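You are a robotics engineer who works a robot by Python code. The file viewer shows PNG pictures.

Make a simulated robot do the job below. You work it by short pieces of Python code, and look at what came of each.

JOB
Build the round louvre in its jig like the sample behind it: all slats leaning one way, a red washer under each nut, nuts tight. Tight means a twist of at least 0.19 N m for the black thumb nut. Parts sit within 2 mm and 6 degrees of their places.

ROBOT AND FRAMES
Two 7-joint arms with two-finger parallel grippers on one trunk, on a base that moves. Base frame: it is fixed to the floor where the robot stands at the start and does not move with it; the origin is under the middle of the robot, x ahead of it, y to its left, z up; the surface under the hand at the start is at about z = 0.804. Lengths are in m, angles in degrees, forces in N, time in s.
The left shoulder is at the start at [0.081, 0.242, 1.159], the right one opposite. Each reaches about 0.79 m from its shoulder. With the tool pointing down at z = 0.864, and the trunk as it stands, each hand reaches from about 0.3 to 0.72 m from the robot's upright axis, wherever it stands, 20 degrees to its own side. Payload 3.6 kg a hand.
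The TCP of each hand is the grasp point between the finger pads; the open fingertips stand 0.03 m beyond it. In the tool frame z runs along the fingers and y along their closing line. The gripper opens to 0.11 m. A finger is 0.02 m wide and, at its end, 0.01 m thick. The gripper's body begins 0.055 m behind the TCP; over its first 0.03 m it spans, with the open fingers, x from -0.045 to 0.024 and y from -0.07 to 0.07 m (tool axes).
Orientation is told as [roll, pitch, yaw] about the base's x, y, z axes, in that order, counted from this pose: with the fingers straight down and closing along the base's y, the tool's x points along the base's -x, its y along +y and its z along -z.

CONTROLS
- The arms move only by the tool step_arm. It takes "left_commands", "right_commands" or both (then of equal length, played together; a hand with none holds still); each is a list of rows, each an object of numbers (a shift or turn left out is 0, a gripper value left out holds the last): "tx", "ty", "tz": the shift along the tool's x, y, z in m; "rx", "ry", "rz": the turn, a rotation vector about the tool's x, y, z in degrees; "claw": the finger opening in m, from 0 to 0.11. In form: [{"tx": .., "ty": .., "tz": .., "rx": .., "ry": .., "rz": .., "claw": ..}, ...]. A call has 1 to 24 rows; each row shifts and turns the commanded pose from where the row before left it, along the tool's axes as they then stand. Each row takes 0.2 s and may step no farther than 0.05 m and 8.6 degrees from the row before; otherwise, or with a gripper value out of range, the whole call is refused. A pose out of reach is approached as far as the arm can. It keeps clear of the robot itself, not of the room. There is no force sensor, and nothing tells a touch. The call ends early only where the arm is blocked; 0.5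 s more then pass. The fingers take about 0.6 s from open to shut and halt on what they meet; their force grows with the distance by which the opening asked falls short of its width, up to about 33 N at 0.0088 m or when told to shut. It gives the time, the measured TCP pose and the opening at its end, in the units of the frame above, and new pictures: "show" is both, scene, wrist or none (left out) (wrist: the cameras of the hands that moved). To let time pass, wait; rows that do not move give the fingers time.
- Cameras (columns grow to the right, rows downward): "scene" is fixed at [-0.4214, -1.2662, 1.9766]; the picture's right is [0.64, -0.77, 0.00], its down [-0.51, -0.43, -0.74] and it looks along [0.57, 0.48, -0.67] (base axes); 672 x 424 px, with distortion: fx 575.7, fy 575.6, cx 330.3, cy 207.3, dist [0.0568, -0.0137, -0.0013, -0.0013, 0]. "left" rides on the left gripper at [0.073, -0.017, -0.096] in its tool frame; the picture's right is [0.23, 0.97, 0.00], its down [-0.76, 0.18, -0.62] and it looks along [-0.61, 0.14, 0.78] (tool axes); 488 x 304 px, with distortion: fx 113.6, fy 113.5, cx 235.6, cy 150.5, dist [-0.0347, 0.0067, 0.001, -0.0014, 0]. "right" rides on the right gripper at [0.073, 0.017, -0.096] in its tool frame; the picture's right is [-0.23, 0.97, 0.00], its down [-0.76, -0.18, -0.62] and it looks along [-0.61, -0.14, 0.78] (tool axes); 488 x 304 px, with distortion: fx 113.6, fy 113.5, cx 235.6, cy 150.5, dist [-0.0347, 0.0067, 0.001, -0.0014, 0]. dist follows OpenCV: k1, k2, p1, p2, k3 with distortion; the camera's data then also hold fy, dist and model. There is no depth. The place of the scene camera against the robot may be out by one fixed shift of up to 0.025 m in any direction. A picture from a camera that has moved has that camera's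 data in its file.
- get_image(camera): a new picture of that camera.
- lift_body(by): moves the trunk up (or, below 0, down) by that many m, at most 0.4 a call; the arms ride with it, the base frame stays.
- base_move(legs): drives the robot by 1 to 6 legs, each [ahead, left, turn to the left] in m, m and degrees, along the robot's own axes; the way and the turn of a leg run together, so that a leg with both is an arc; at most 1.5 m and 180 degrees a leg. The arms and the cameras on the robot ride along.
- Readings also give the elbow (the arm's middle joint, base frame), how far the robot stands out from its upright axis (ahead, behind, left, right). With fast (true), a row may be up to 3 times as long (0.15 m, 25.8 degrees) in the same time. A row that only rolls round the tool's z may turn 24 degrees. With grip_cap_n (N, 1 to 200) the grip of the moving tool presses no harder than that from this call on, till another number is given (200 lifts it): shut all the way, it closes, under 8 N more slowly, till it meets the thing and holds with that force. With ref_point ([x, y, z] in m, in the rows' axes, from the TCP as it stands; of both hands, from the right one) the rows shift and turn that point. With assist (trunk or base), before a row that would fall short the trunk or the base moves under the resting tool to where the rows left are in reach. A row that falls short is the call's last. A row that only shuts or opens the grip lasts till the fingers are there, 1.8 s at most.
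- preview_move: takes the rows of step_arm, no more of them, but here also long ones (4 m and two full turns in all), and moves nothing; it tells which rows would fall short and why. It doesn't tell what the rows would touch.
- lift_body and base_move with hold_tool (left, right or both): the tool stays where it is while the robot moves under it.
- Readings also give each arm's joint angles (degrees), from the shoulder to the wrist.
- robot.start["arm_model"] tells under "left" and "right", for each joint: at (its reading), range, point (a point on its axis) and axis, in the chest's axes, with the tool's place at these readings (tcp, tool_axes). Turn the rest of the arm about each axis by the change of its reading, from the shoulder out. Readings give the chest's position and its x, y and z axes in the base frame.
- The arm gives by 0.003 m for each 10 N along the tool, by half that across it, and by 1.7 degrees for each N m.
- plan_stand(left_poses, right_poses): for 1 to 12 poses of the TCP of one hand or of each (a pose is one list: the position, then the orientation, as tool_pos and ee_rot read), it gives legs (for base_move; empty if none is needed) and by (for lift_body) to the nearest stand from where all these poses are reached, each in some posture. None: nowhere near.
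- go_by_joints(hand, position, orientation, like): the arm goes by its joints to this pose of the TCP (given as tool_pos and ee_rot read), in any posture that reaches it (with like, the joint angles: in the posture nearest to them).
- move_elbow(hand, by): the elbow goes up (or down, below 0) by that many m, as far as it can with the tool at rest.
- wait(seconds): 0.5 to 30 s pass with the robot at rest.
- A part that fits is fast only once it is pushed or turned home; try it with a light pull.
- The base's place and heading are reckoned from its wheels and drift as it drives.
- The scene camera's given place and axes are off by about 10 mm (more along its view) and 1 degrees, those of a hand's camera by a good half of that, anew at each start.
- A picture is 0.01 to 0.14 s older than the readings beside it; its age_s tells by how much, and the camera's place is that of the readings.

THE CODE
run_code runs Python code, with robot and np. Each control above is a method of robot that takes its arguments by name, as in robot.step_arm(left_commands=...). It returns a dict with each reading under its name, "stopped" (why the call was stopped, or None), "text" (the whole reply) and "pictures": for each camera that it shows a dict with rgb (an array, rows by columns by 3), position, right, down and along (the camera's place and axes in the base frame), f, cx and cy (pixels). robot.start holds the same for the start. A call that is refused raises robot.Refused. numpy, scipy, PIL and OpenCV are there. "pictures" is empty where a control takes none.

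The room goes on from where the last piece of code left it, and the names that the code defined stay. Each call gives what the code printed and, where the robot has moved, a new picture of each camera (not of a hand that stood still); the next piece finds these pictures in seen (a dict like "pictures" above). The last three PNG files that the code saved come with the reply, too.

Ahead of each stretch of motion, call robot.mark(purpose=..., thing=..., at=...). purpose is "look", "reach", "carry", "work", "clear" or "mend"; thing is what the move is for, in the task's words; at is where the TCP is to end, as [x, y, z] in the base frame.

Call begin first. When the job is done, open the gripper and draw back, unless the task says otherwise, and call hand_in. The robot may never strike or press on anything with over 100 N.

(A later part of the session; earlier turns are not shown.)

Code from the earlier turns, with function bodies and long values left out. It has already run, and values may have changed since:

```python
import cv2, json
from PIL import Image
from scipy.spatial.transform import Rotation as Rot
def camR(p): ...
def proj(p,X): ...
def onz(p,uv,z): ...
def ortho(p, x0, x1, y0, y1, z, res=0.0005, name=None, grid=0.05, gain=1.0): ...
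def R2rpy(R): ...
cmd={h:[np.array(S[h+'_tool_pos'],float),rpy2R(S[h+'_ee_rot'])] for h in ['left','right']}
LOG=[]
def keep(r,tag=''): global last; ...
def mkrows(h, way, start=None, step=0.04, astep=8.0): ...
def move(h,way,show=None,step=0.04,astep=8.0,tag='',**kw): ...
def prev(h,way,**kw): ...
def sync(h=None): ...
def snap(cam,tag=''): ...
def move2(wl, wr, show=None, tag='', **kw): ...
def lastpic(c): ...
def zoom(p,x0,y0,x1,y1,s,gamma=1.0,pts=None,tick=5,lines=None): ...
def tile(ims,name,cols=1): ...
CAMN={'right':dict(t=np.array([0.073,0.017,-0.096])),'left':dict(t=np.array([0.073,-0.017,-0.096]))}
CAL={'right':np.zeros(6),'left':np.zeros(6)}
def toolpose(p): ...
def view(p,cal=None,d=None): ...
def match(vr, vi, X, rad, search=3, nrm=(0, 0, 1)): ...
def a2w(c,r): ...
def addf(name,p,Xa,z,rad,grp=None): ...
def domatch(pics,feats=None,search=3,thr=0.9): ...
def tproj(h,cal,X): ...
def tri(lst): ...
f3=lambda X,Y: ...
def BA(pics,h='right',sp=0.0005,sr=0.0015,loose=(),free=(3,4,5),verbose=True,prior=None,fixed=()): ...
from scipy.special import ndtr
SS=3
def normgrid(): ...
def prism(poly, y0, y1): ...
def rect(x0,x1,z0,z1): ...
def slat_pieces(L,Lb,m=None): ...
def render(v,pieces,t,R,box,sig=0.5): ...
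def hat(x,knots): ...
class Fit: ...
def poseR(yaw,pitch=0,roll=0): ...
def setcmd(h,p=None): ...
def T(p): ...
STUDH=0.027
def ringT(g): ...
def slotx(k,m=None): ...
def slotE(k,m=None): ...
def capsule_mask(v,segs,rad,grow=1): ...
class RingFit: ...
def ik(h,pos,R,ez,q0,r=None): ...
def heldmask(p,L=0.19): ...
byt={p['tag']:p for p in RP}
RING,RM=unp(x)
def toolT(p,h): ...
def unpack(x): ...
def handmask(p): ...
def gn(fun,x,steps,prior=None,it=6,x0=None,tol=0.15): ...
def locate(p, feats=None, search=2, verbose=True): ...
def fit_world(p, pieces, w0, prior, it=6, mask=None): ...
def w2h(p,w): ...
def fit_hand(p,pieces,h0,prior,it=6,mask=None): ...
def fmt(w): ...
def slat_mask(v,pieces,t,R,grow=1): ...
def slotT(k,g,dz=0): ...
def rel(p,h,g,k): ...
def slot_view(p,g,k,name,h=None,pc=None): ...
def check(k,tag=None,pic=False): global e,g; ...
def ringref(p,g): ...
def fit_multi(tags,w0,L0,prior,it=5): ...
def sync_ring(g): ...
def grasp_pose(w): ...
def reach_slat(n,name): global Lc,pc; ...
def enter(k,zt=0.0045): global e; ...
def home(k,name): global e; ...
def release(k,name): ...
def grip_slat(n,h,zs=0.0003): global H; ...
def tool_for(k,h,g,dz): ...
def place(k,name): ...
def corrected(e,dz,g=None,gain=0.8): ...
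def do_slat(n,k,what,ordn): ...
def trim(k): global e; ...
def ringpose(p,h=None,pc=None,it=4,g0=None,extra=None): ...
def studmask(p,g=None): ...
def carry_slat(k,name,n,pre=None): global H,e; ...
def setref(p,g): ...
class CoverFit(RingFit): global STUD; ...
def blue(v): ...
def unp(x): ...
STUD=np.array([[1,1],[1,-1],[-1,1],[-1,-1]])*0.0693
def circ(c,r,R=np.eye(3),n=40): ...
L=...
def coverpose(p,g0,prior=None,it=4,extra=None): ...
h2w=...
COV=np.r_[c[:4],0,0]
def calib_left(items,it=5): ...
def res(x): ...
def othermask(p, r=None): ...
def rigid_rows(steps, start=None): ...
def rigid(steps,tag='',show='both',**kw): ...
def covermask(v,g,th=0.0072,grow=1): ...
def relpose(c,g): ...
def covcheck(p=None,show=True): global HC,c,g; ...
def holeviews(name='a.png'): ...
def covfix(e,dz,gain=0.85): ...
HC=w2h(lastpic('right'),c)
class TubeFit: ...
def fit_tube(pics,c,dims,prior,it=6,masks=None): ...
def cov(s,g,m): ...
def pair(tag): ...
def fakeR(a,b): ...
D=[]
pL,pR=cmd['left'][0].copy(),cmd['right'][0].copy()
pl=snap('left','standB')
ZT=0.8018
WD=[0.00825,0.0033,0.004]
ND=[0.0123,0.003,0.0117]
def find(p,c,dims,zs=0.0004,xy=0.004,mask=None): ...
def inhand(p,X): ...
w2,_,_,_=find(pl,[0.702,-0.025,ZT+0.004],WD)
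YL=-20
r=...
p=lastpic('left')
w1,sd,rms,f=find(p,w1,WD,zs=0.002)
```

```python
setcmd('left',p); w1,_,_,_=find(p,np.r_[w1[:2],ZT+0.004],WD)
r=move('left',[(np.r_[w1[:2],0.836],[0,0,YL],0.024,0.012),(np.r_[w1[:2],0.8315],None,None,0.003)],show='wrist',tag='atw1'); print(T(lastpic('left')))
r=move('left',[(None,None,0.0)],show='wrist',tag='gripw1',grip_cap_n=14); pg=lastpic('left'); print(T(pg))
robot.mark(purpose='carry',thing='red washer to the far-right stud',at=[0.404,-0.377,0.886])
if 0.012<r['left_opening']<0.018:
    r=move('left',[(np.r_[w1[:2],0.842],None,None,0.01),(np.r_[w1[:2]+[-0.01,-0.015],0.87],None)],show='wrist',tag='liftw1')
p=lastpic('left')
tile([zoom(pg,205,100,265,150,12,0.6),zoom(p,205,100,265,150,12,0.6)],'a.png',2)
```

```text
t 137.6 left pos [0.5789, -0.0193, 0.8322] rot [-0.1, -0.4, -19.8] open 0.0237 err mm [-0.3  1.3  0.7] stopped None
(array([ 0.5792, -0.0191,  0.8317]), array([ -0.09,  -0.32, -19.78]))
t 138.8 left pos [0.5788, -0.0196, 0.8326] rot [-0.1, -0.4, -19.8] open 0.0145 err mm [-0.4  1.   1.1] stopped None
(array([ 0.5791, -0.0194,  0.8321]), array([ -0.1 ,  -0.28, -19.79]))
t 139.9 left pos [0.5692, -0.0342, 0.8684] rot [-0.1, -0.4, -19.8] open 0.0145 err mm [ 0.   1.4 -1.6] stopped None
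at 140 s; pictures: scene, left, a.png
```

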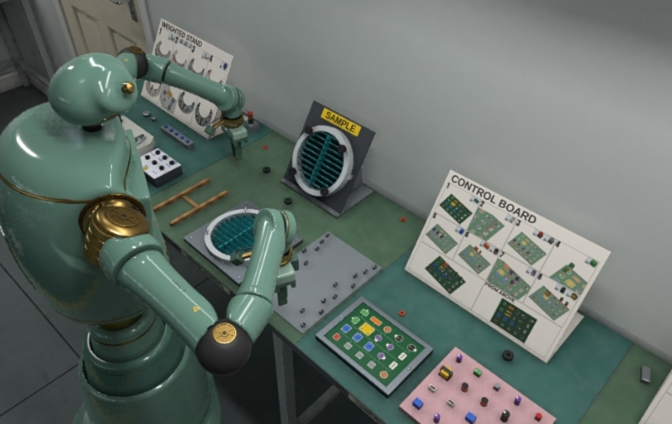

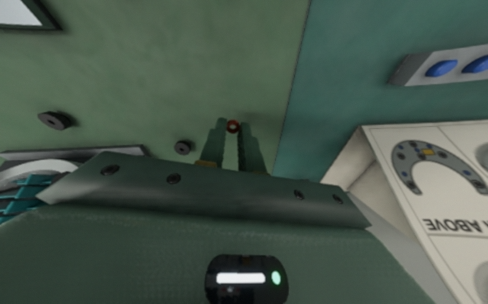

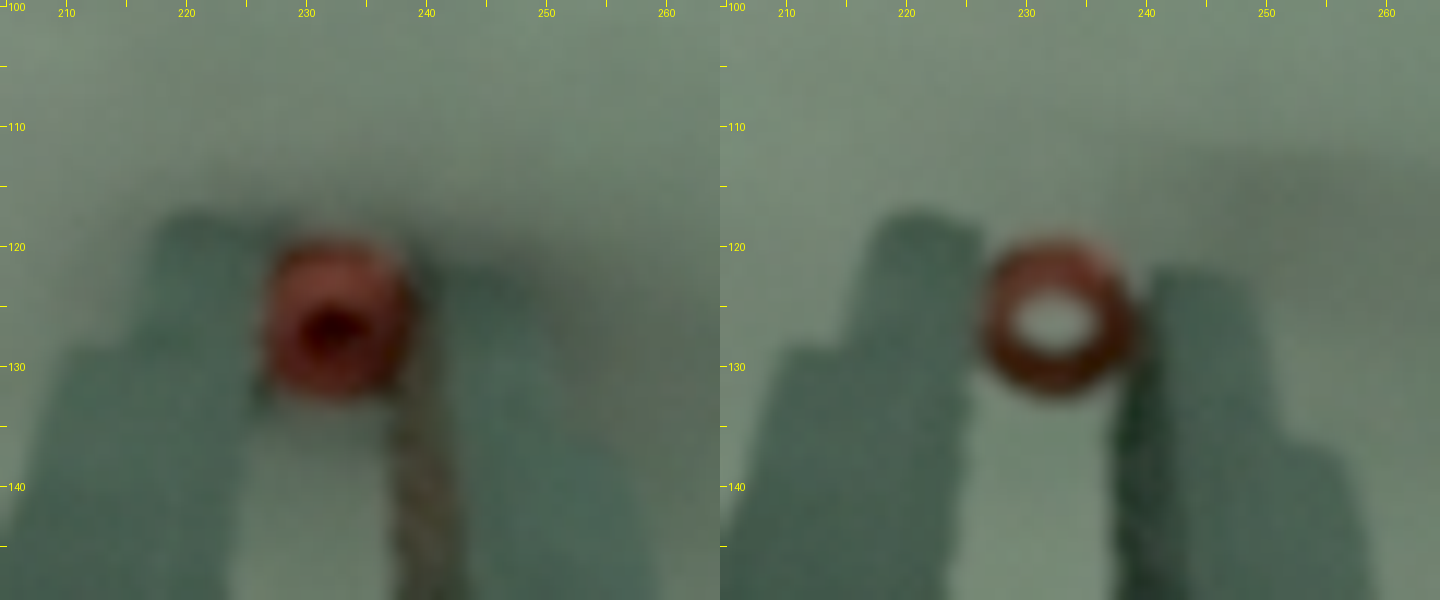

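```python
import inspect
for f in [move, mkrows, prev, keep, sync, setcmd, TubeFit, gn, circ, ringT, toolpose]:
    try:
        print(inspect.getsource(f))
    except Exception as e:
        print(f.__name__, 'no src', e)
print(STUDH)
ps=snap('scene','s63'); pl=lastpic('left')
Image.fromarray(ps['rgb']).resize((1344,848),Image.BICUBIC).save('scene.png')
Image.fromarray(pl['rgb']).resize((1464,912),Image.BICUBIC).save('left.png')
```

```text
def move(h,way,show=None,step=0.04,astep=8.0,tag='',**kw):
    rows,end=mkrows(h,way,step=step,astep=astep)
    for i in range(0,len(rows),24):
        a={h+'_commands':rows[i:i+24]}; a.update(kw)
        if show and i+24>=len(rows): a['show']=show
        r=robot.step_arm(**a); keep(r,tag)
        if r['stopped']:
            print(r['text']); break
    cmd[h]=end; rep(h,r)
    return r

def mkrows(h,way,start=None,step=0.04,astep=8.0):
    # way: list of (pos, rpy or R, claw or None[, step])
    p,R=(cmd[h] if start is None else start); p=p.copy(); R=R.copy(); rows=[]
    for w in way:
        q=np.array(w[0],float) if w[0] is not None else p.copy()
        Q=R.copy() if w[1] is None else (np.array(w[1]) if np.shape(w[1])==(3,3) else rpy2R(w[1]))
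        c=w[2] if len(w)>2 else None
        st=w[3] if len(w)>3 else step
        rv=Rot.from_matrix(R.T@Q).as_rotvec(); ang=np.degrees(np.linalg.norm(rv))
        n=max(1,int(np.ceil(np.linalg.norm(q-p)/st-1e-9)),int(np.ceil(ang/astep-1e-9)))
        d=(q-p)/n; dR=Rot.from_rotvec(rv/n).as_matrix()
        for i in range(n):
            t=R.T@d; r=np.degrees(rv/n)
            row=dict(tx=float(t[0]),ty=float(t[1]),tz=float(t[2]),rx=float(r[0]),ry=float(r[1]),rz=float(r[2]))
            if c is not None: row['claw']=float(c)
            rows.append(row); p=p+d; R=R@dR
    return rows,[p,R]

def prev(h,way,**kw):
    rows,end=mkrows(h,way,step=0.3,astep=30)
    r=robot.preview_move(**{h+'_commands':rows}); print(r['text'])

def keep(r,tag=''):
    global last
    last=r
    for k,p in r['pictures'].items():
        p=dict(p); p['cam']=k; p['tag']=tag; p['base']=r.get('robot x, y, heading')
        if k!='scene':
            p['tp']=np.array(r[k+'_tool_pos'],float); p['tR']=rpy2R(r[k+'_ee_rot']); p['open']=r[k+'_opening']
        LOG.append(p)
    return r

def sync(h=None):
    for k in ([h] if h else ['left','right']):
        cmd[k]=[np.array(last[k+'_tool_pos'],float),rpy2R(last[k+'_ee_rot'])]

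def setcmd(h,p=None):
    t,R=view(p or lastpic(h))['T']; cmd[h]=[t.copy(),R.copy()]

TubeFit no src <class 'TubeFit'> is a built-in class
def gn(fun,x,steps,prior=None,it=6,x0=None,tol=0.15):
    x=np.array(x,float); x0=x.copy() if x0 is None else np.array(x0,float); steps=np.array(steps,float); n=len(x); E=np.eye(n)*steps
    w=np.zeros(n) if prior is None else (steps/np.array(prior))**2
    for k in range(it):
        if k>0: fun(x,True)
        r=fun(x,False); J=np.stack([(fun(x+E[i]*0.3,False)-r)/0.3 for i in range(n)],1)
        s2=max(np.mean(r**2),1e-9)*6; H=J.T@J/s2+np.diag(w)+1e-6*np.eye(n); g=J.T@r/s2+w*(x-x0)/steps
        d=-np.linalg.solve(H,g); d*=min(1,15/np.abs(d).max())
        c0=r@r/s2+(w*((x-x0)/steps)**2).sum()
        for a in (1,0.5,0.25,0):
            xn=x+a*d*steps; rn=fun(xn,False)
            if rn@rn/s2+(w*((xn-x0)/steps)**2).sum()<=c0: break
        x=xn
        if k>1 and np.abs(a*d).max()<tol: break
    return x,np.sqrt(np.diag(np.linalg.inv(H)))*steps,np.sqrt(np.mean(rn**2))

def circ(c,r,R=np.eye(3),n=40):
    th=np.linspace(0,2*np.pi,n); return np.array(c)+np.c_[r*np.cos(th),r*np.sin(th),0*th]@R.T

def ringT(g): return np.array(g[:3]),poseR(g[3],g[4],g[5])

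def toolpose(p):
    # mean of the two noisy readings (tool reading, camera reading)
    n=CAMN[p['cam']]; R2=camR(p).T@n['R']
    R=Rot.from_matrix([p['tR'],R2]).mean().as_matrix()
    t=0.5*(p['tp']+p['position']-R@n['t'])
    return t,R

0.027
at 140 s; pictures: scene.png, left.png
```

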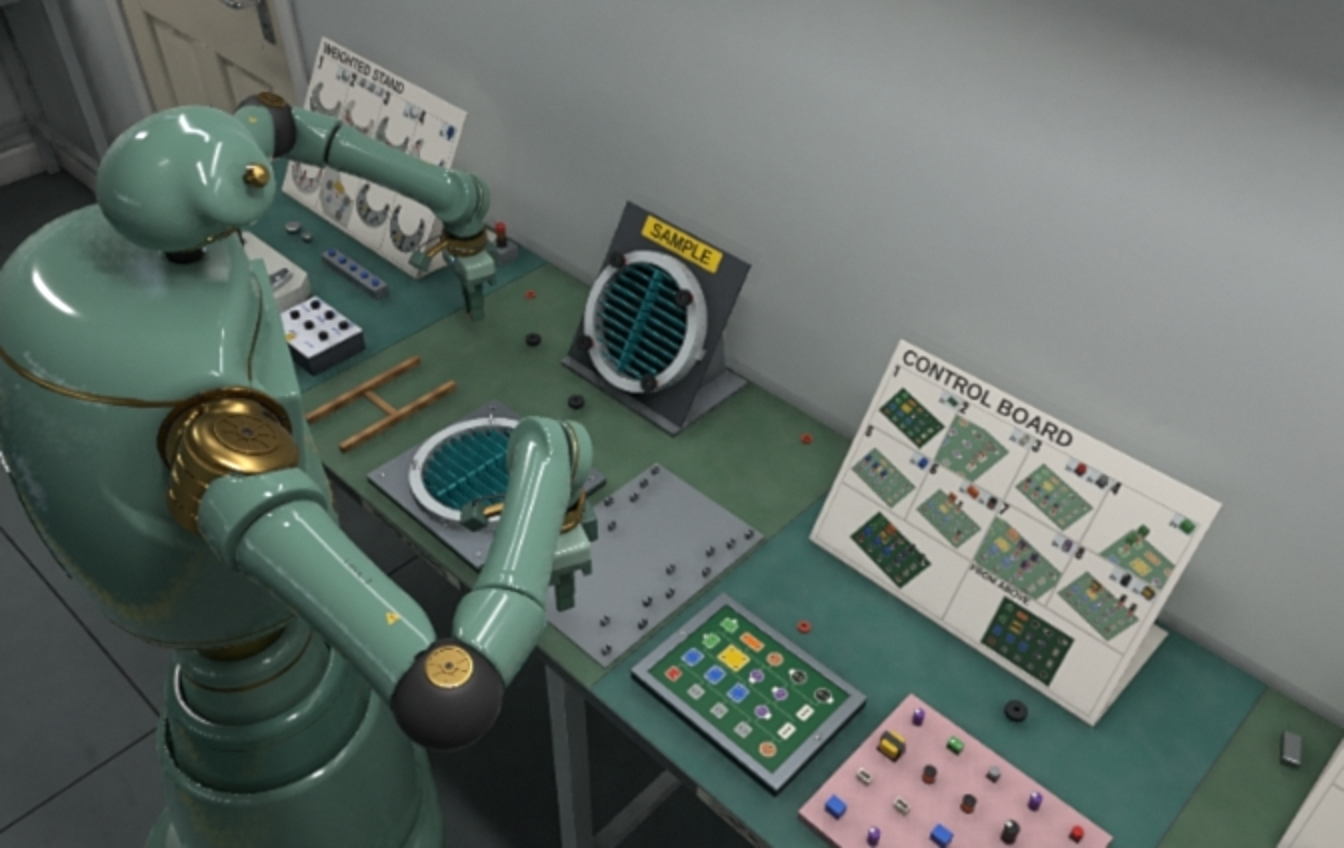

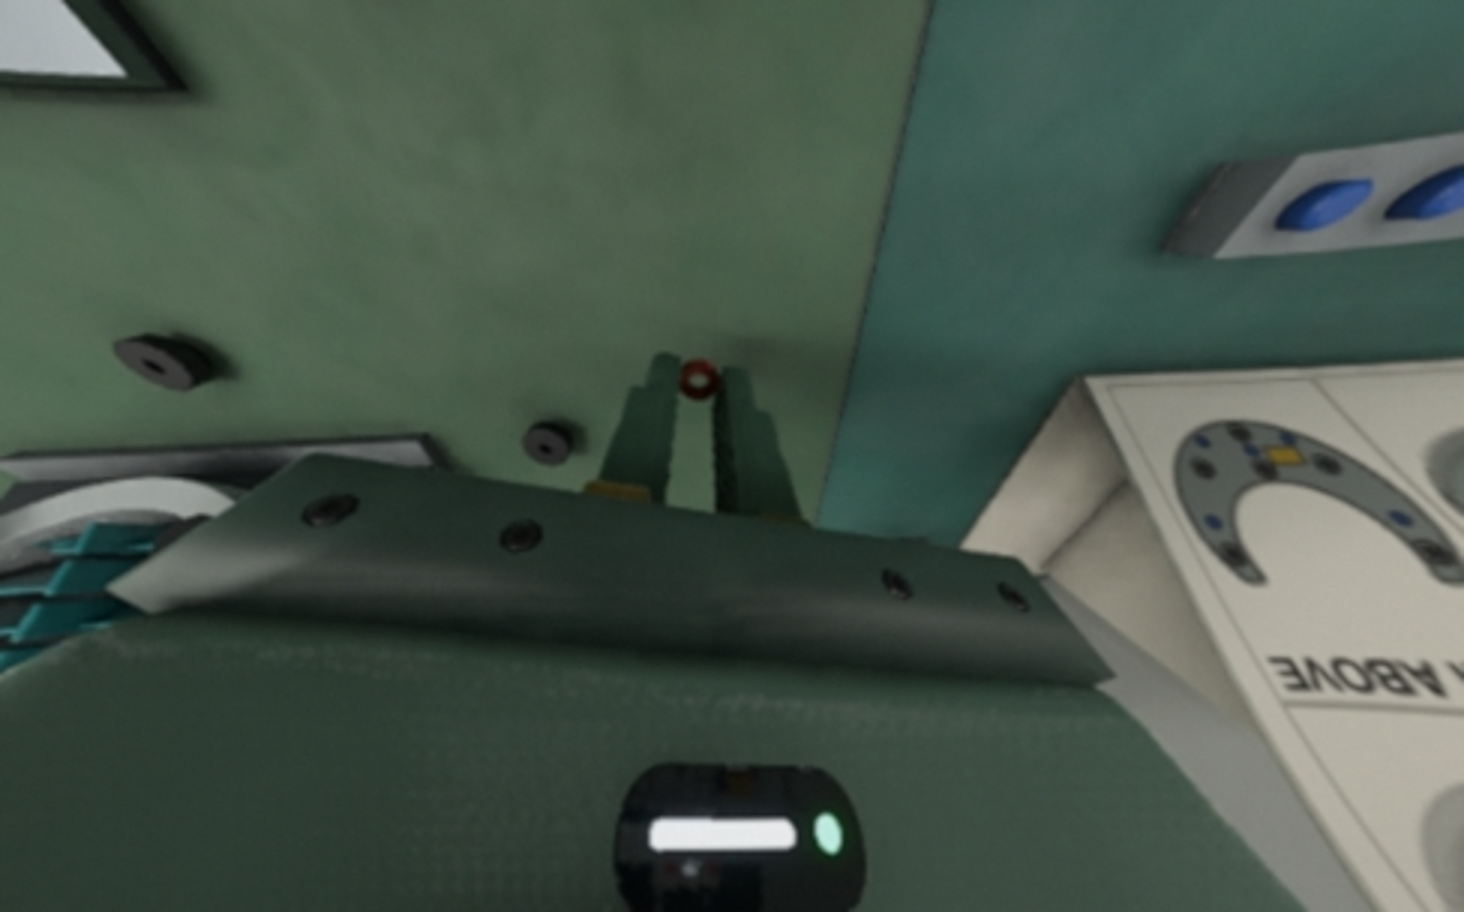

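```python
t,R=ringT(RING); SW=[t+R@np.r_[q,0] for q in STUD]; print(np.round(SW,4))
way=[([0.545,-0.085,0.895],[0,0,-22],None),([0.43,-0.32,0.90],[0,0,-33],None),([0.4043,-0.3765,0.888],[0,0,-35],None)]
prev('left',way+[([0.4043,-0.3765,0.86],None,None)])
print([m for m in dir(TubeFit) if not m.startswith('__')])
```

```text
[[ 0.4127 -0.2382  0.8247]
 [ 0.4043 -0.3766  0.8247]
 [ 0.2744 -0.2298  0.8247]
 [ 0.266  -0.3681  0.8247]]
every row is in reach
['layers', 'res', 'show']
at 140 s; pictures: scene
```

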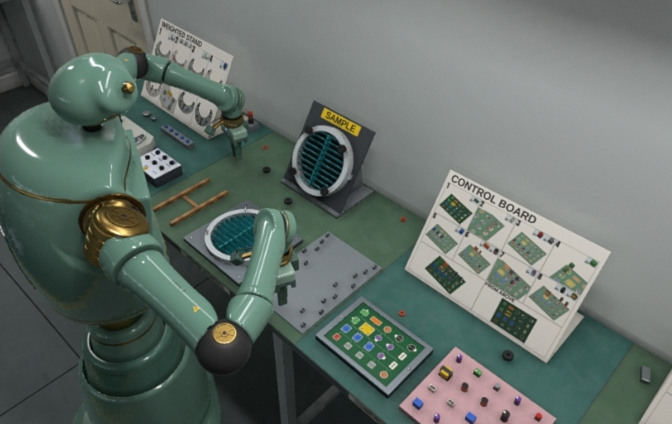

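```python
robot.mark(purpose='carry',thing='red washer to the far-right stud',at=[0.404,-0.377,0.862])
r=move('left',way,show='wrist',tag='hovw1',step=0.045)
p=lastpic('left'); v=view(p)
pts=proj(v,np.array([s+[0,0,0.0245] for s in SW]))
print(pts)
tile([zoom(p,196,86,276,166,10,0.7,pts=pts)],'z.png')
Image.fromarray(p['rgb']).resize((1464,912),Image.BICUBIC).save('left.png')
```

```text
t 142.4 left pos [0.4061, -0.3787, 0.8887] rot [-0.1, -0.3, -34.8] open 0.0145 err mm [ 1.8 -2.2  0.7] stopped None
[[  360.05898672    83.4686832 ]
 [  234.40183438   121.08889771]
 [ 3496.86369429 -6291.19851843]
 [  140.31217164  -144.53979984]]
at 142 s; pictures: scene, left, z.png, left.png
```

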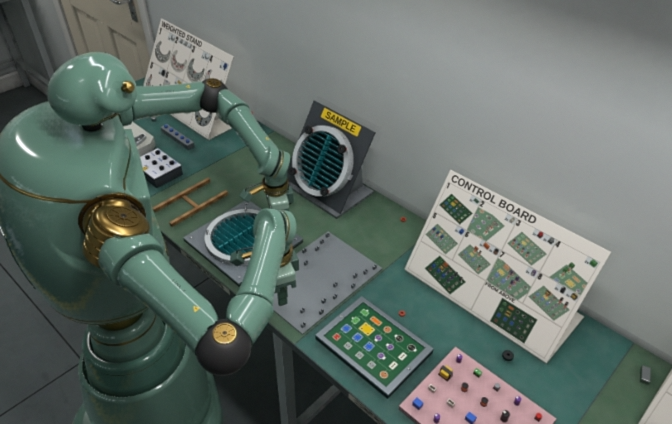

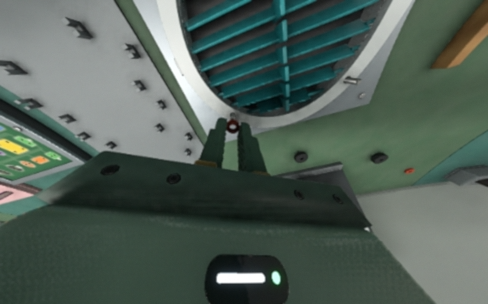

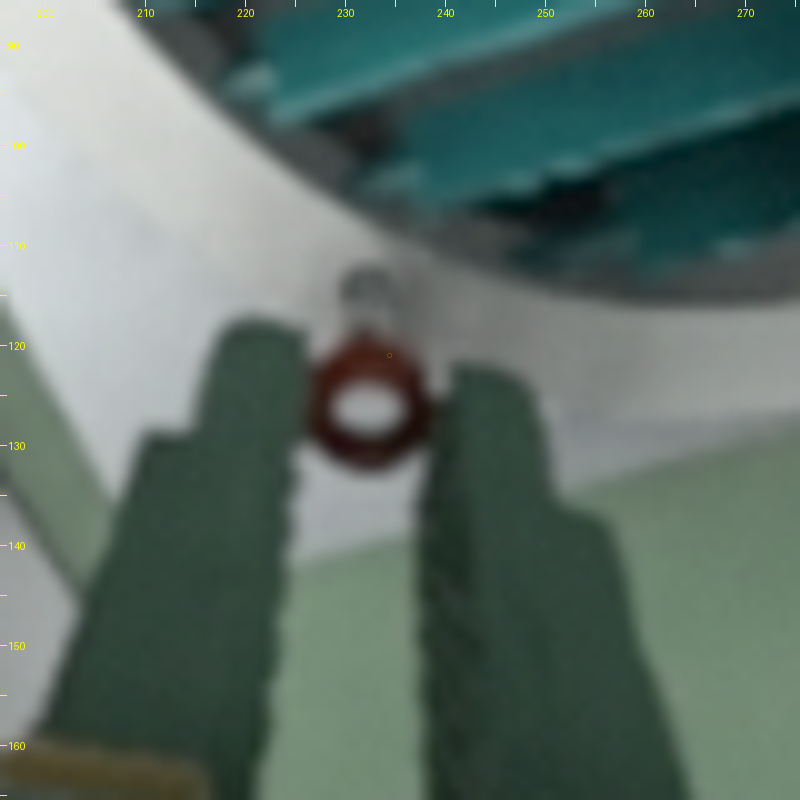

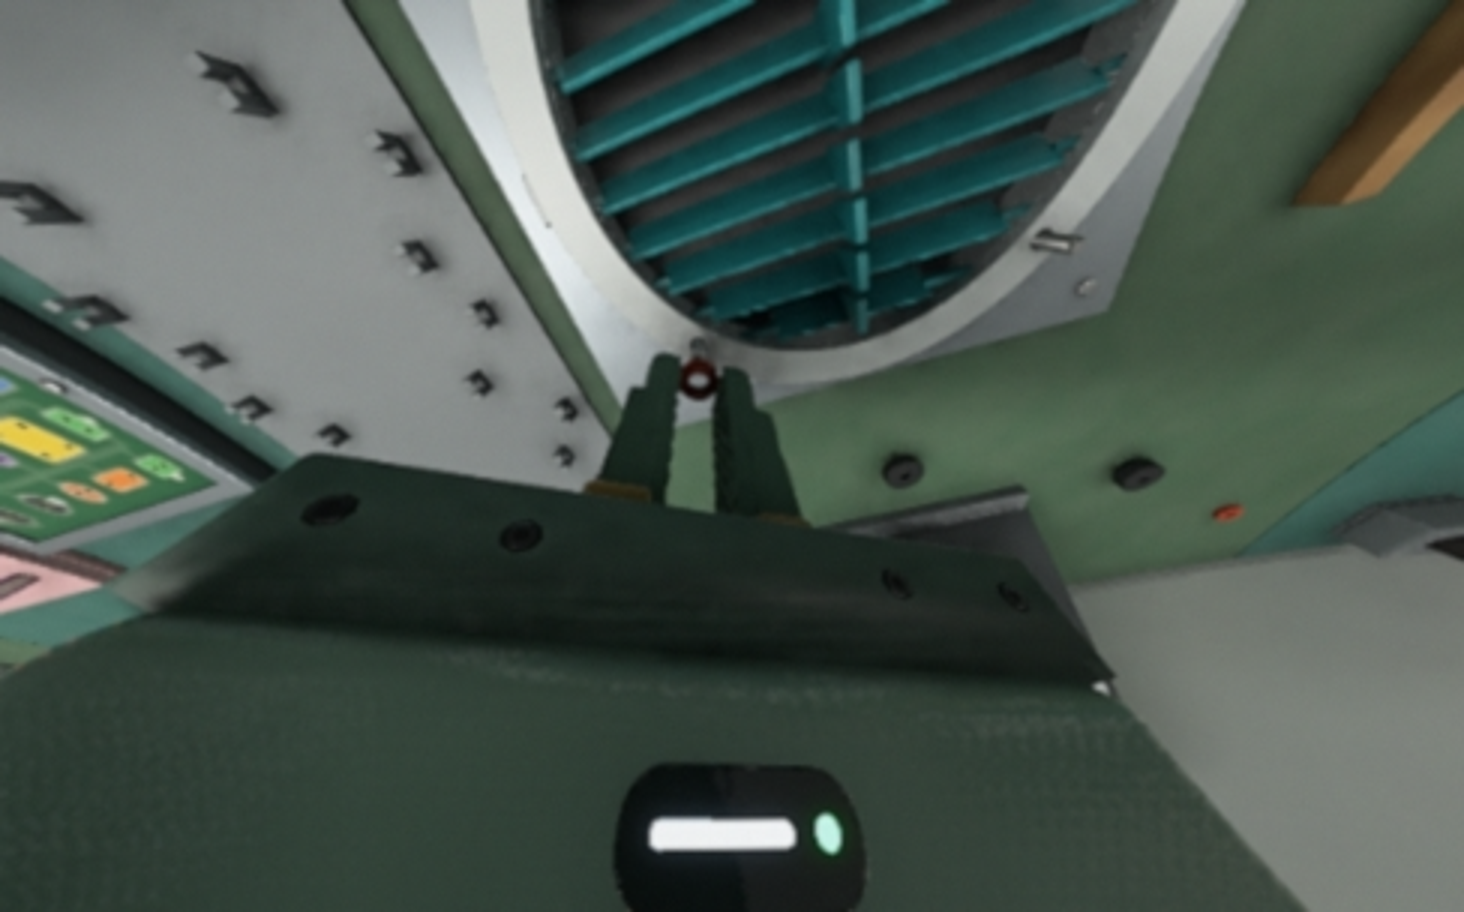

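```python
def heldmask(p,rad=0.011,z0=0.02,z1=0.031):
    t,R=view(p)['T']; return capsule_mask(view(p),[(t+R@[0,0,z0],t+R@[0,0,z1])],rad)
G0=RING.copy(); G0[2]+=0.007
g,sd,rms,f=coverpose(p,G0,extra=heldmask(p)|studmask(p))
g,sd,rms,f=coverpose(p,g,extra=heldmask(p)|studmask(p,np.r_[g[:2],g[2]-0.007,g[3:]]))
print(fmt(g),np.round(sd*1000,2),rms)
def studs(g): t,R=ringT(g); return [t+R@np.r_[q,0] for q in STUD]
S=studs(g); print(np.round(S,4))
t,R=view(p)['T']
def fingermask(p):
    m=np.zeros((304,488),np.uint8); v=view(p); t,R=v['T']; o=p['open']/2+0.0015
    return m
c,sd,rms,F=find(p,t+R@[0,0,0.026],WD,zs=0.0005,xy=0.002,mask=handmask(p))
print('washer',np.round(c,4),np.round(inhand(p,c)*1000,2),np.round(sd*1000,2),rms)
for q in byt('liftw1'),byt('gripw1'):
    try:
        q=q[-1] if isinstance(q,list) else q
        tt,RR=view(q)['T']; c2,sd2,rms2,F2=find(q,tt+RR@[0,0,0.026],WD,zs=0.0005,xy=0.002); print(np.round(inhand(q,c2)*1000,2),np.round(sd2*1000,2),rms2)
    except Exception as e: print(e)
L=[proj(v,circ(S[1],0.0029)),proj(v,circ(S[1]+[0,0,0.0175],0.002)),proj(v,circ(c,0.00825)),proj(v,circ(c,0.0033)),proj(v,circ(c-[0,0,0.004],0.0033)),proj(v,circ(g[:3],0.09,ringT(g)[1],200)),proj(v,circ(g[:3],0.106,ringT(g)[1],200))]
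L2=[proj(v,circ(S[0],0.0029)),proj(v,circ(S[0]+[0,0,0.0175],0.002))]+L[-2:]
tile([zoom(p,212,102,252,142,18,0.7,lines=L),zoom(p,332,62,372,102,18,0.7,lines=L2)],'z.png',2)
```

```text
[ 336.68 -305.    833.69][-3.12  0.23 -0.07] [0.08 0.06 0.08 2.62 1.92 1.43] 3.340999800233683
[[ 0.4096 -0.2396  0.8333]
 [ 0.4021 -0.378   0.8335]
 [ 0.2713 -0.232   0.8339]
 [ 0.2637 -0.3704  0.8341]]
washer [ 0.4042 -0.3788  0.862 ] [ 1.94 -1.18 26.25] [0.23 0.11 0.46] 3.621543350948763
Traceback (most recent call last):
  File "code86", line 15, in <module>
    for q in byt('liftw1'),byt('gripw1'):
             ~~~^^^^^^^^^^
TypeError: 'dict' object is not callable
at 142 s; pictures: none, as the robot has not moved
```

```python
def tagged(tag,cam=None): return [q for q in LOG if q['tag']==tag and (cam is None or q['cam']==cam)][-1]
for q in tagged('liftw1','left'),tagged('gripw1','left'):
    tt,RR=view(q)['T']; c2,sd2,rms2,F2=find(q,tt+RR@[0,0,0.026],WD,zs=0.0005,xy=0.002); print(np.round(inhand(q,c2)*1000,2),np.round(sd2*1000,2),rms2)
L=[proj(v,circ(S[1],0.0029)),proj(v,circ(S[1]+[0,0,0.0175],0.002)),proj(v,circ(c,0.00825)),proj(v,circ(c,0.0033)),proj(v,circ(c-[0,0,0.004],0.0033)),proj(v,circ(g[:3],0.09,ringT(g)[1],200)),proj(v,circ(g[:3],0.106,ringT(g)[1],200))]
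L2=[proj(v,circ(S[0],0.0029)),proj(v,circ(S[0]+[0,0,0.0175],0.002))]+L[-2:]
tile([zoom(p,212,102,252,142,18,0.7,lines=L),zoom(p,332,62,372,102,18,0.7,lines=L2),zoom(p,212,102,252,142,18,0.7),zoom(p,332,62,372,102,18,0.7)],'z.png',2)
```

```text
[ 1.99 -1.36 26.12] [0.25 0.1  0.47] 2.7880286005631483
[ 0.68 -0.99 26.41] [0.26 0.24 0.49] 2.0876706303167714
at 142 s; pictures: z.png
```

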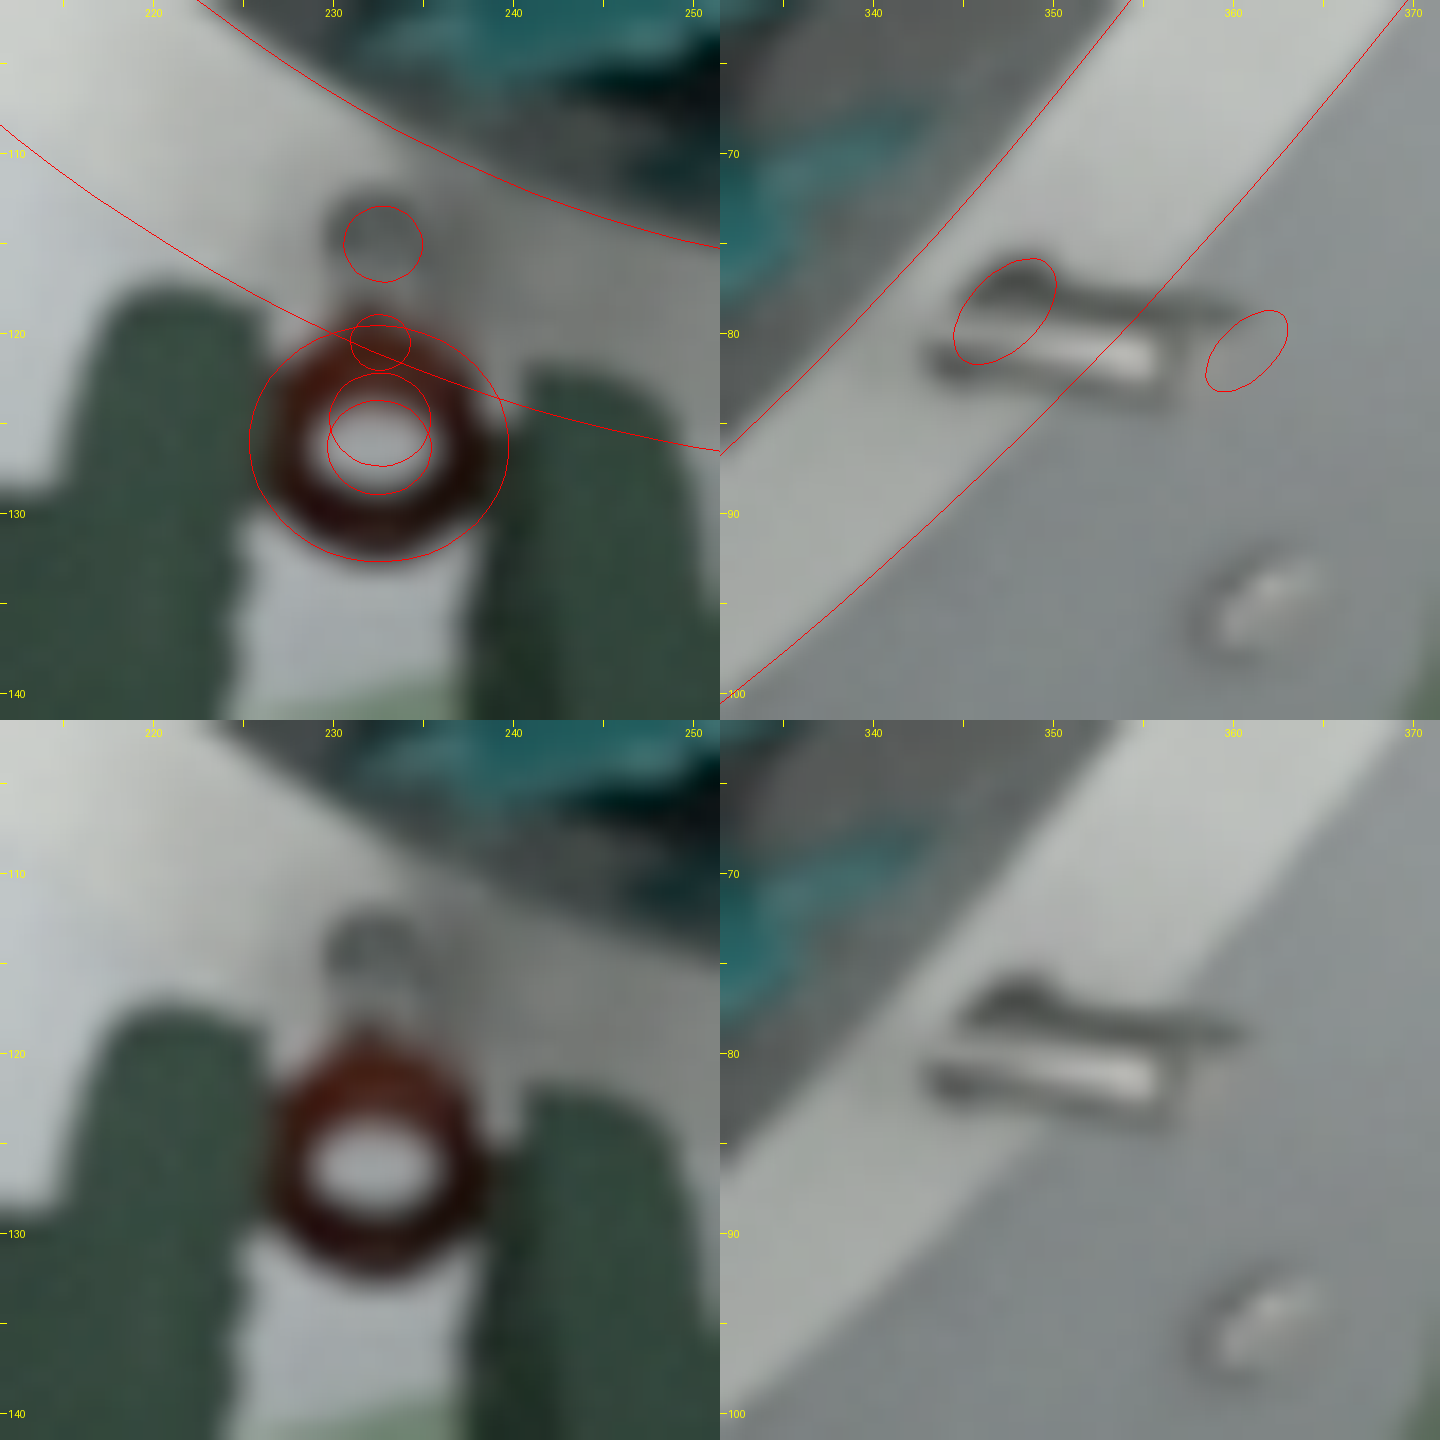

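```python
def rel(h,d,claw=None,tag='',show='wrist',step=0.04,**kw):
    return move(h,[(cmd[h][0]+np.array(d),None,claw,step)],show=show,tag=tag,**kw)
def hovercheck(h,k,g0,dims=WD,ztop=0.026,yaw=np.radians(-3.49),show=True,p=None,c0=None):
    p=p or lastpic(h); v=view(p); t,R=v['T']; g=g0.copy(); g[3]=yaw
    hm=heldmask(p,rad=dims[0]+0.003,z0=ztop-0.002,z1=ztop+dims[2]+0.001)
    for i in range(2):
        g,sd,rms,f=coverpose(p,g,prior=[.003]*3+[.002,.003,.003],extra=hm|studmask(p,np.r_[g[:2],g[2]-0.007,g[3:]])|donemask(p,g)); 
    S=studs(g)
    c,sdc,rmsc,F=find(p,t+R@([0,0,ztop] if c0 is None else c0),dims,zs=0.0004,xy=0.002,mask=handmask(p))
    print('cover',fmt(g),'rms %.1f'%rms,'stud',np.round(S[k],4)); print('part',np.round(c,4),'in hand',np.round(inhand(p,c)*1000,2),'rms %.1f'%rmsc)
    print('stud - part mm',np.round((S[k]-c)[:2]*1000,2),'bottom over cover mm %.1f'%((c[2]-dims[2]-S[k][2])*1000))
    if show:
        L=[proj(v,circ(S[k],0.0029)),proj(v,circ(S[k]+[0,0,0.0175],0.002)),proj(v,circ(c,dims[0])),proj(v,circ(c,dims[1])),proj(v,circ(g[:3],0.09,ringT(g)[1],200)),proj(v,circ(g[:3],0.106,ringT(g)[1],200))]
        u0,v0=np.round(proj(v,c)).astype(int)
        tile([zoom(p,u0-20,v0-24,u0+20,v0+16,18,0.7,lines=L),zoom(p,u0-20,v0-24,u0+20,v0+16,18,0.7)],'z.png',2)
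    return g,S[k],c
DONE=set()
def donemask(p,g):
    S=studs(g); return capsule_mask(view(p),[(S[k],S[k]+[0,0,0.018]) for k in DONE],0.0135)
rel('left',[-0.0026,0.0004,-0.005],tag='hovw1b')
g,s,c=hovercheck('left',1,g)
```

```text
t 143.0 left pos [0.4025, -0.3768, 0.8845] rot [-0.1, -0.3, -34.8] open 0.0145 err mm [ 0.8 -0.7  1.5] stopped None
cover [ 336.24 -305.12  833.36][-3.47  0.47 -0.01] rms 3.2 stud [ 0.4012 -0.3785  0.8328]
part [ 0.4011 -0.3775  0.8573] in hand [ 1.87 -1.22 26.3 ] rms 3.7
stud - part mm [ 0.09 -0.98] bottom over cover mm 20.5
at 143 s; pictures: scene, left, z.png
```

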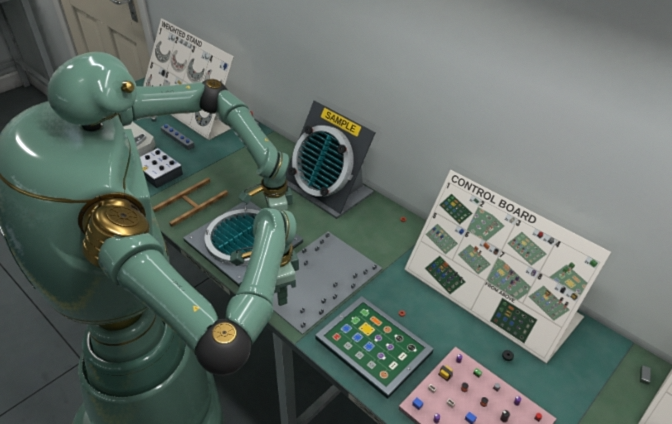

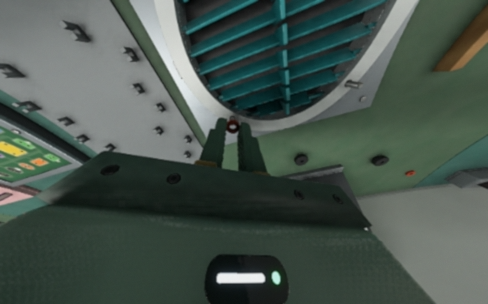

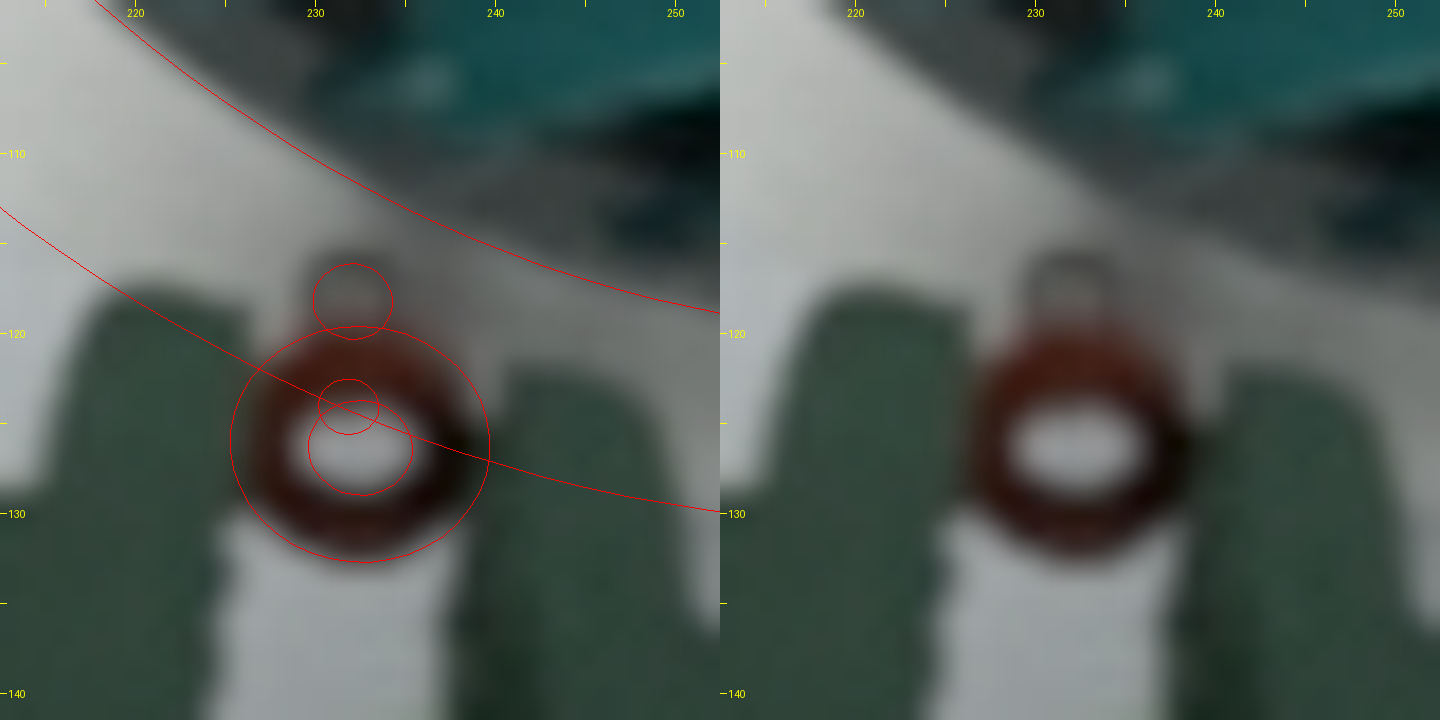

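```python
P=cmd['left'][0]
move('left',[(P+[0,-0.0007,-0.002],None,None),(P+[0,-0.0007,-0.011],None,None,0.003)],show='wrist',tag='onw1')
g,s,c=hovercheck('left',1,g)
```

```text
t 144.2 left pos [0.4035, -0.3771, 0.8732] rot [-0.2, -0.3, -34.8] open 0.0145 err mm [ 1.8 -0.3  1.2] stopped None
cover [ 336.8  -304.77  833.43][-3.49  0.43  0.15] rms 3.5 stud [ 0.4018 -0.3782  0.8327]
part [ 0.4011 -0.3768  0.8467] in hand [ 1.87 -0.89 26.09] rms 2.9
stud - part mm [ 0.64 -1.32] bottom over cover mm 9.9
at 144 s; pictures: scene, left, z.png
```

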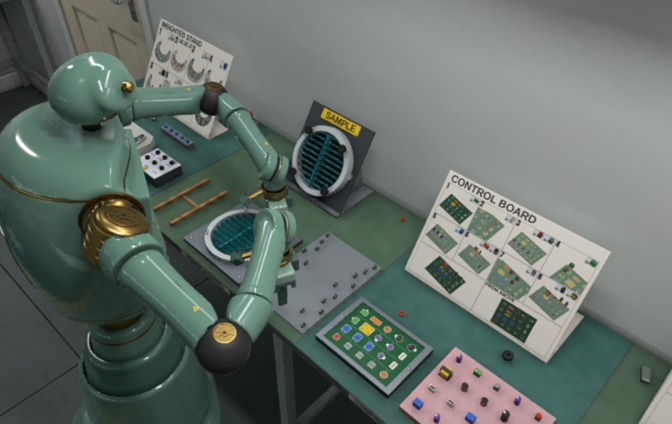

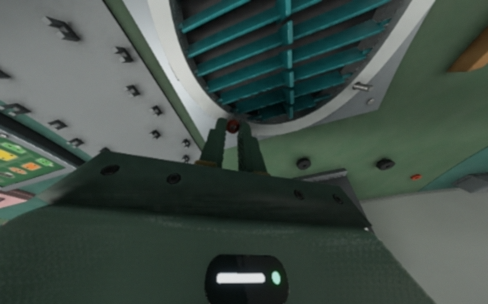

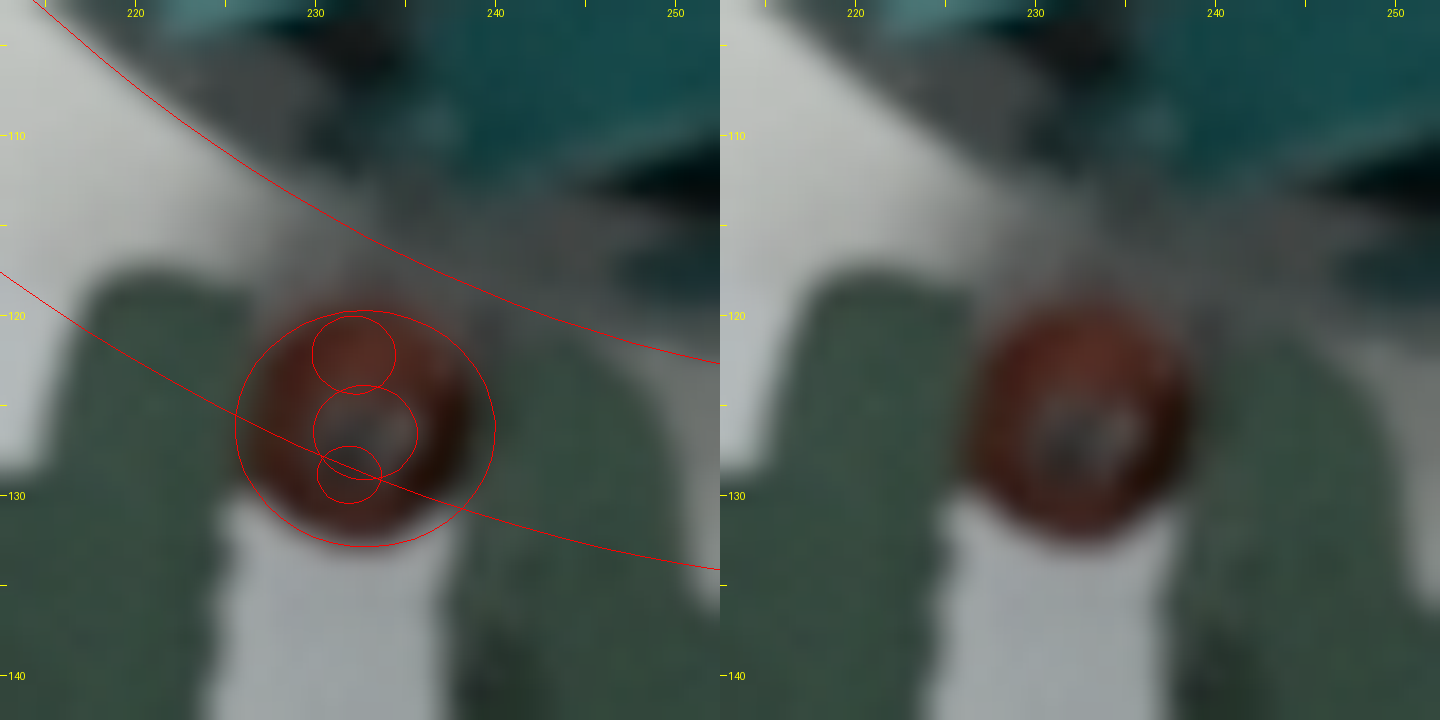

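```python
p=lastpic('left'); v=view(p)
for q in [tagged('hovw1','left'),tagged('hovw1b','left'),p]:
    for nm,c0,d in (('w2',[0.703,-0.0255,ZT+0.004],WD),('n1',[0.54,-0.287,ZT+0.0117],ND),('n2',[0.614,-0.119,ZT+0.0117],ND)):
        c,sd,rms,F=find(q,np.array(c0),d,xy=0.008); print(nm,np.round(c,4),np.round(sd*1000,1),round(rms,1))
ps=lastpic('scene')
try:
    vs=view(ps)
except Exception as e:
    vs=ps; print('raw scene')
print('w2',onz(vs,[[265.3,147.3]],0.804),'n2',onz(vs,[[266.5,169.5]],0.81),'n1',onz(vs,[[288,200.5]],0.81))
print('estop base corners',onz(vs,[[250,131],[259.5,127],[243,126]],0.802))
tile([zoom(ps,215,95,325,215,8,0.7)],'z.png')
prev('left',[([0.403,-0.377,0.90],None,None),([0.56,-0.12,0.92],[0,0,-25],None),([0.70,-0.027,0.875],[0,0,-20],None),([0.70,-0.027,0.8315],[0,0,-20],None)])
```

```text
w2 [ 0.7025 -0.0244  0.8058] [0.8 0.8 0.4] 2.2
n1 [ 0.5437 -0.2852  0.8133] [0.5 0.2 0.4] 3.0
n2 [ 0.6124 -0.1222  0.8134] [0.6 0.5 0.4] 2.8
w2 [ 0.7018 -0.0257  0.8058] [0.8 0.8 0.4] 2.1
n1 [ 0.5423 -0.2858  0.8134] [0.5 0.2 0.4] 2.9
n2 [ 0.612  -0.1228  0.8132] [0.6 0.5 0.4] 2.6
w2 [ 0.7017 -0.0259  0.8058] [0.9 0.8 0.4] 2.2
n1 [ 0.5435 -0.2852  0.8132] [0.5 0.2 0.4] 3.0
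n2 [ 0.6114 -0.1231  0.8134] [0.6 0.6 0.4] 3.0
raw scene
w2 [[ 0.65791427 -0.06717424  0.804     ]] n2 [[ 0.56876495 -0.1618397   0.81      ]] n1 [[ 0.50286911 -0.31914931  0.81      ]]
estop base corners [[0.69381435 0.04467874 0.802     ]
 [0.73314842 0.03680437 0.802     ]
 [0.69940738 0.0861849  0.802     ]]
every row is in reach
at 144 s; pictures: scene, z.png
```

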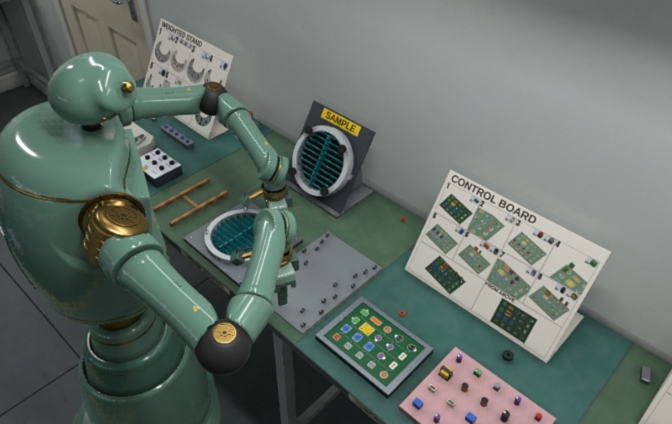

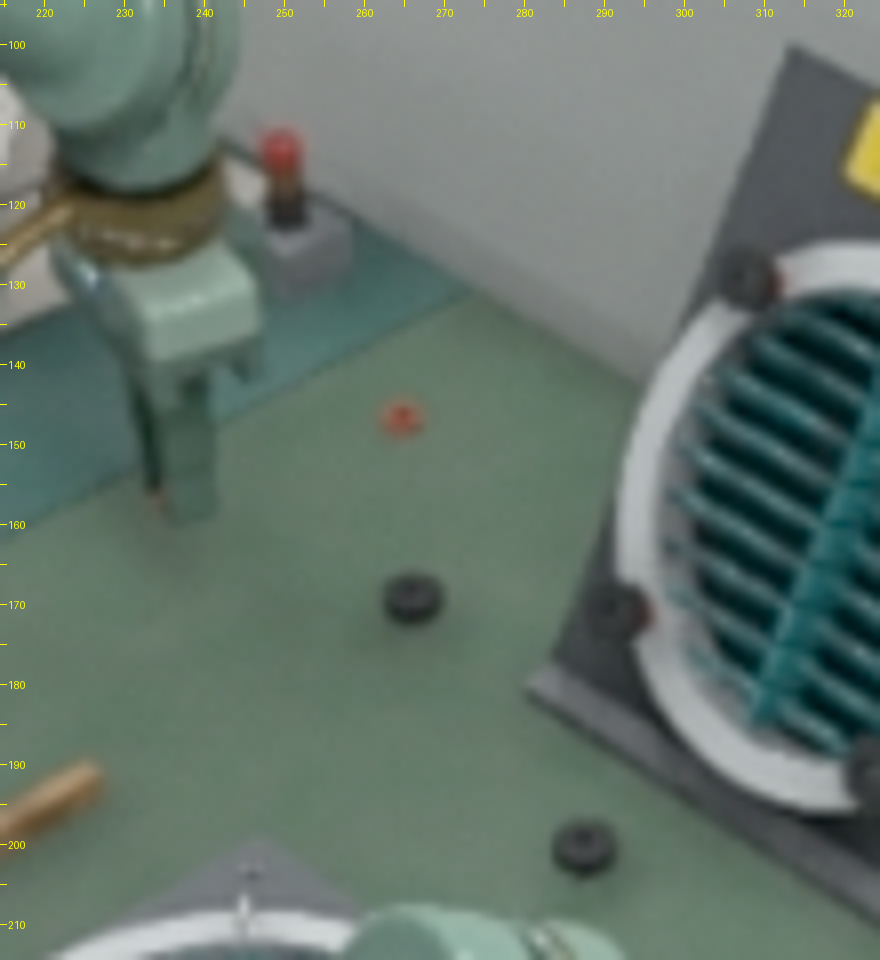

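```python
P=cmd['left'][0]
move('left',[(P+[0.0003,-0.0005,-0.0092],None,None,0.005)])
robot.mark(purpose='clear',thing='red washer on the far-right stud',at=[0.402,-0.377,0.90])
move('left',[(None,None,0.034)],show='wrist',tag='relw1')
P=cmd['left'][0]
move('left',[(P+[0,0,0.03],None,None,0.03)])
robot.mark(purpose='reach',thing='second red washer',at=[0.702,-0.026,0.8315])
move('left',[([0.43,-0.32,0.91],[0,0,-32],None),([0.55,-0.09,0.91],[0,0,-22],None),([0.67,-0.035,0.89],[0,0,-16],None),([0.7015,-0.0255,0.866],[0,0,-15],None)],show='wrist',tag='hovw2',step=0.045)
p=lastpic('left'); v=view(p)
c,sd,rms,F=find(p,np.array([0.702,-0.0255,ZT+0.004]),WD,xy=0.006); print(np.round(c,4),np.round(sd*1000,2),rms,np.round(inhand(p,c)*1000,1))
q=tagged('relw1','left')
tile([zoom(q,196,86,276,166,9,0.7),zoom(p,196,86,276,166,9,0.7,lines=[proj(v,circ(c,0.00825))])],'z.png',2)
```

```text
t 145.0 left pos [0.4042, -0.3762, 0.8633] rot [-0.1, -0.3, -34.8] open 0.0145 err mm [2.2 1.1 0.5] stopped None
t 145.6 left pos [0.4038, -0.3773, 0.8642] rot [-0.1, -0.3, -34.8] open 0.034 err mm [ 1.8 -0.   1.4] stopped None
t 146.3 left pos [0.4023, -0.377, 0.893] rot [-0.2, -0.3, -34.8] open 0.034 err mm [0.3 0.3 0.2] stopped None
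t 149.9 left pos [0.7021, -0.0264, 0.8671] rot [-0.2, -0.2, -14.8] open 0.034 err mm [ 0.6 -0.9  1.1] stopped None
[ 0.7044 -0.0249  0.8056] [0.18 0.07 0.4 ] 2.70857272374128 [-2.   2.  60.7]
at 150 s; pictures: scene, left, z.png
```

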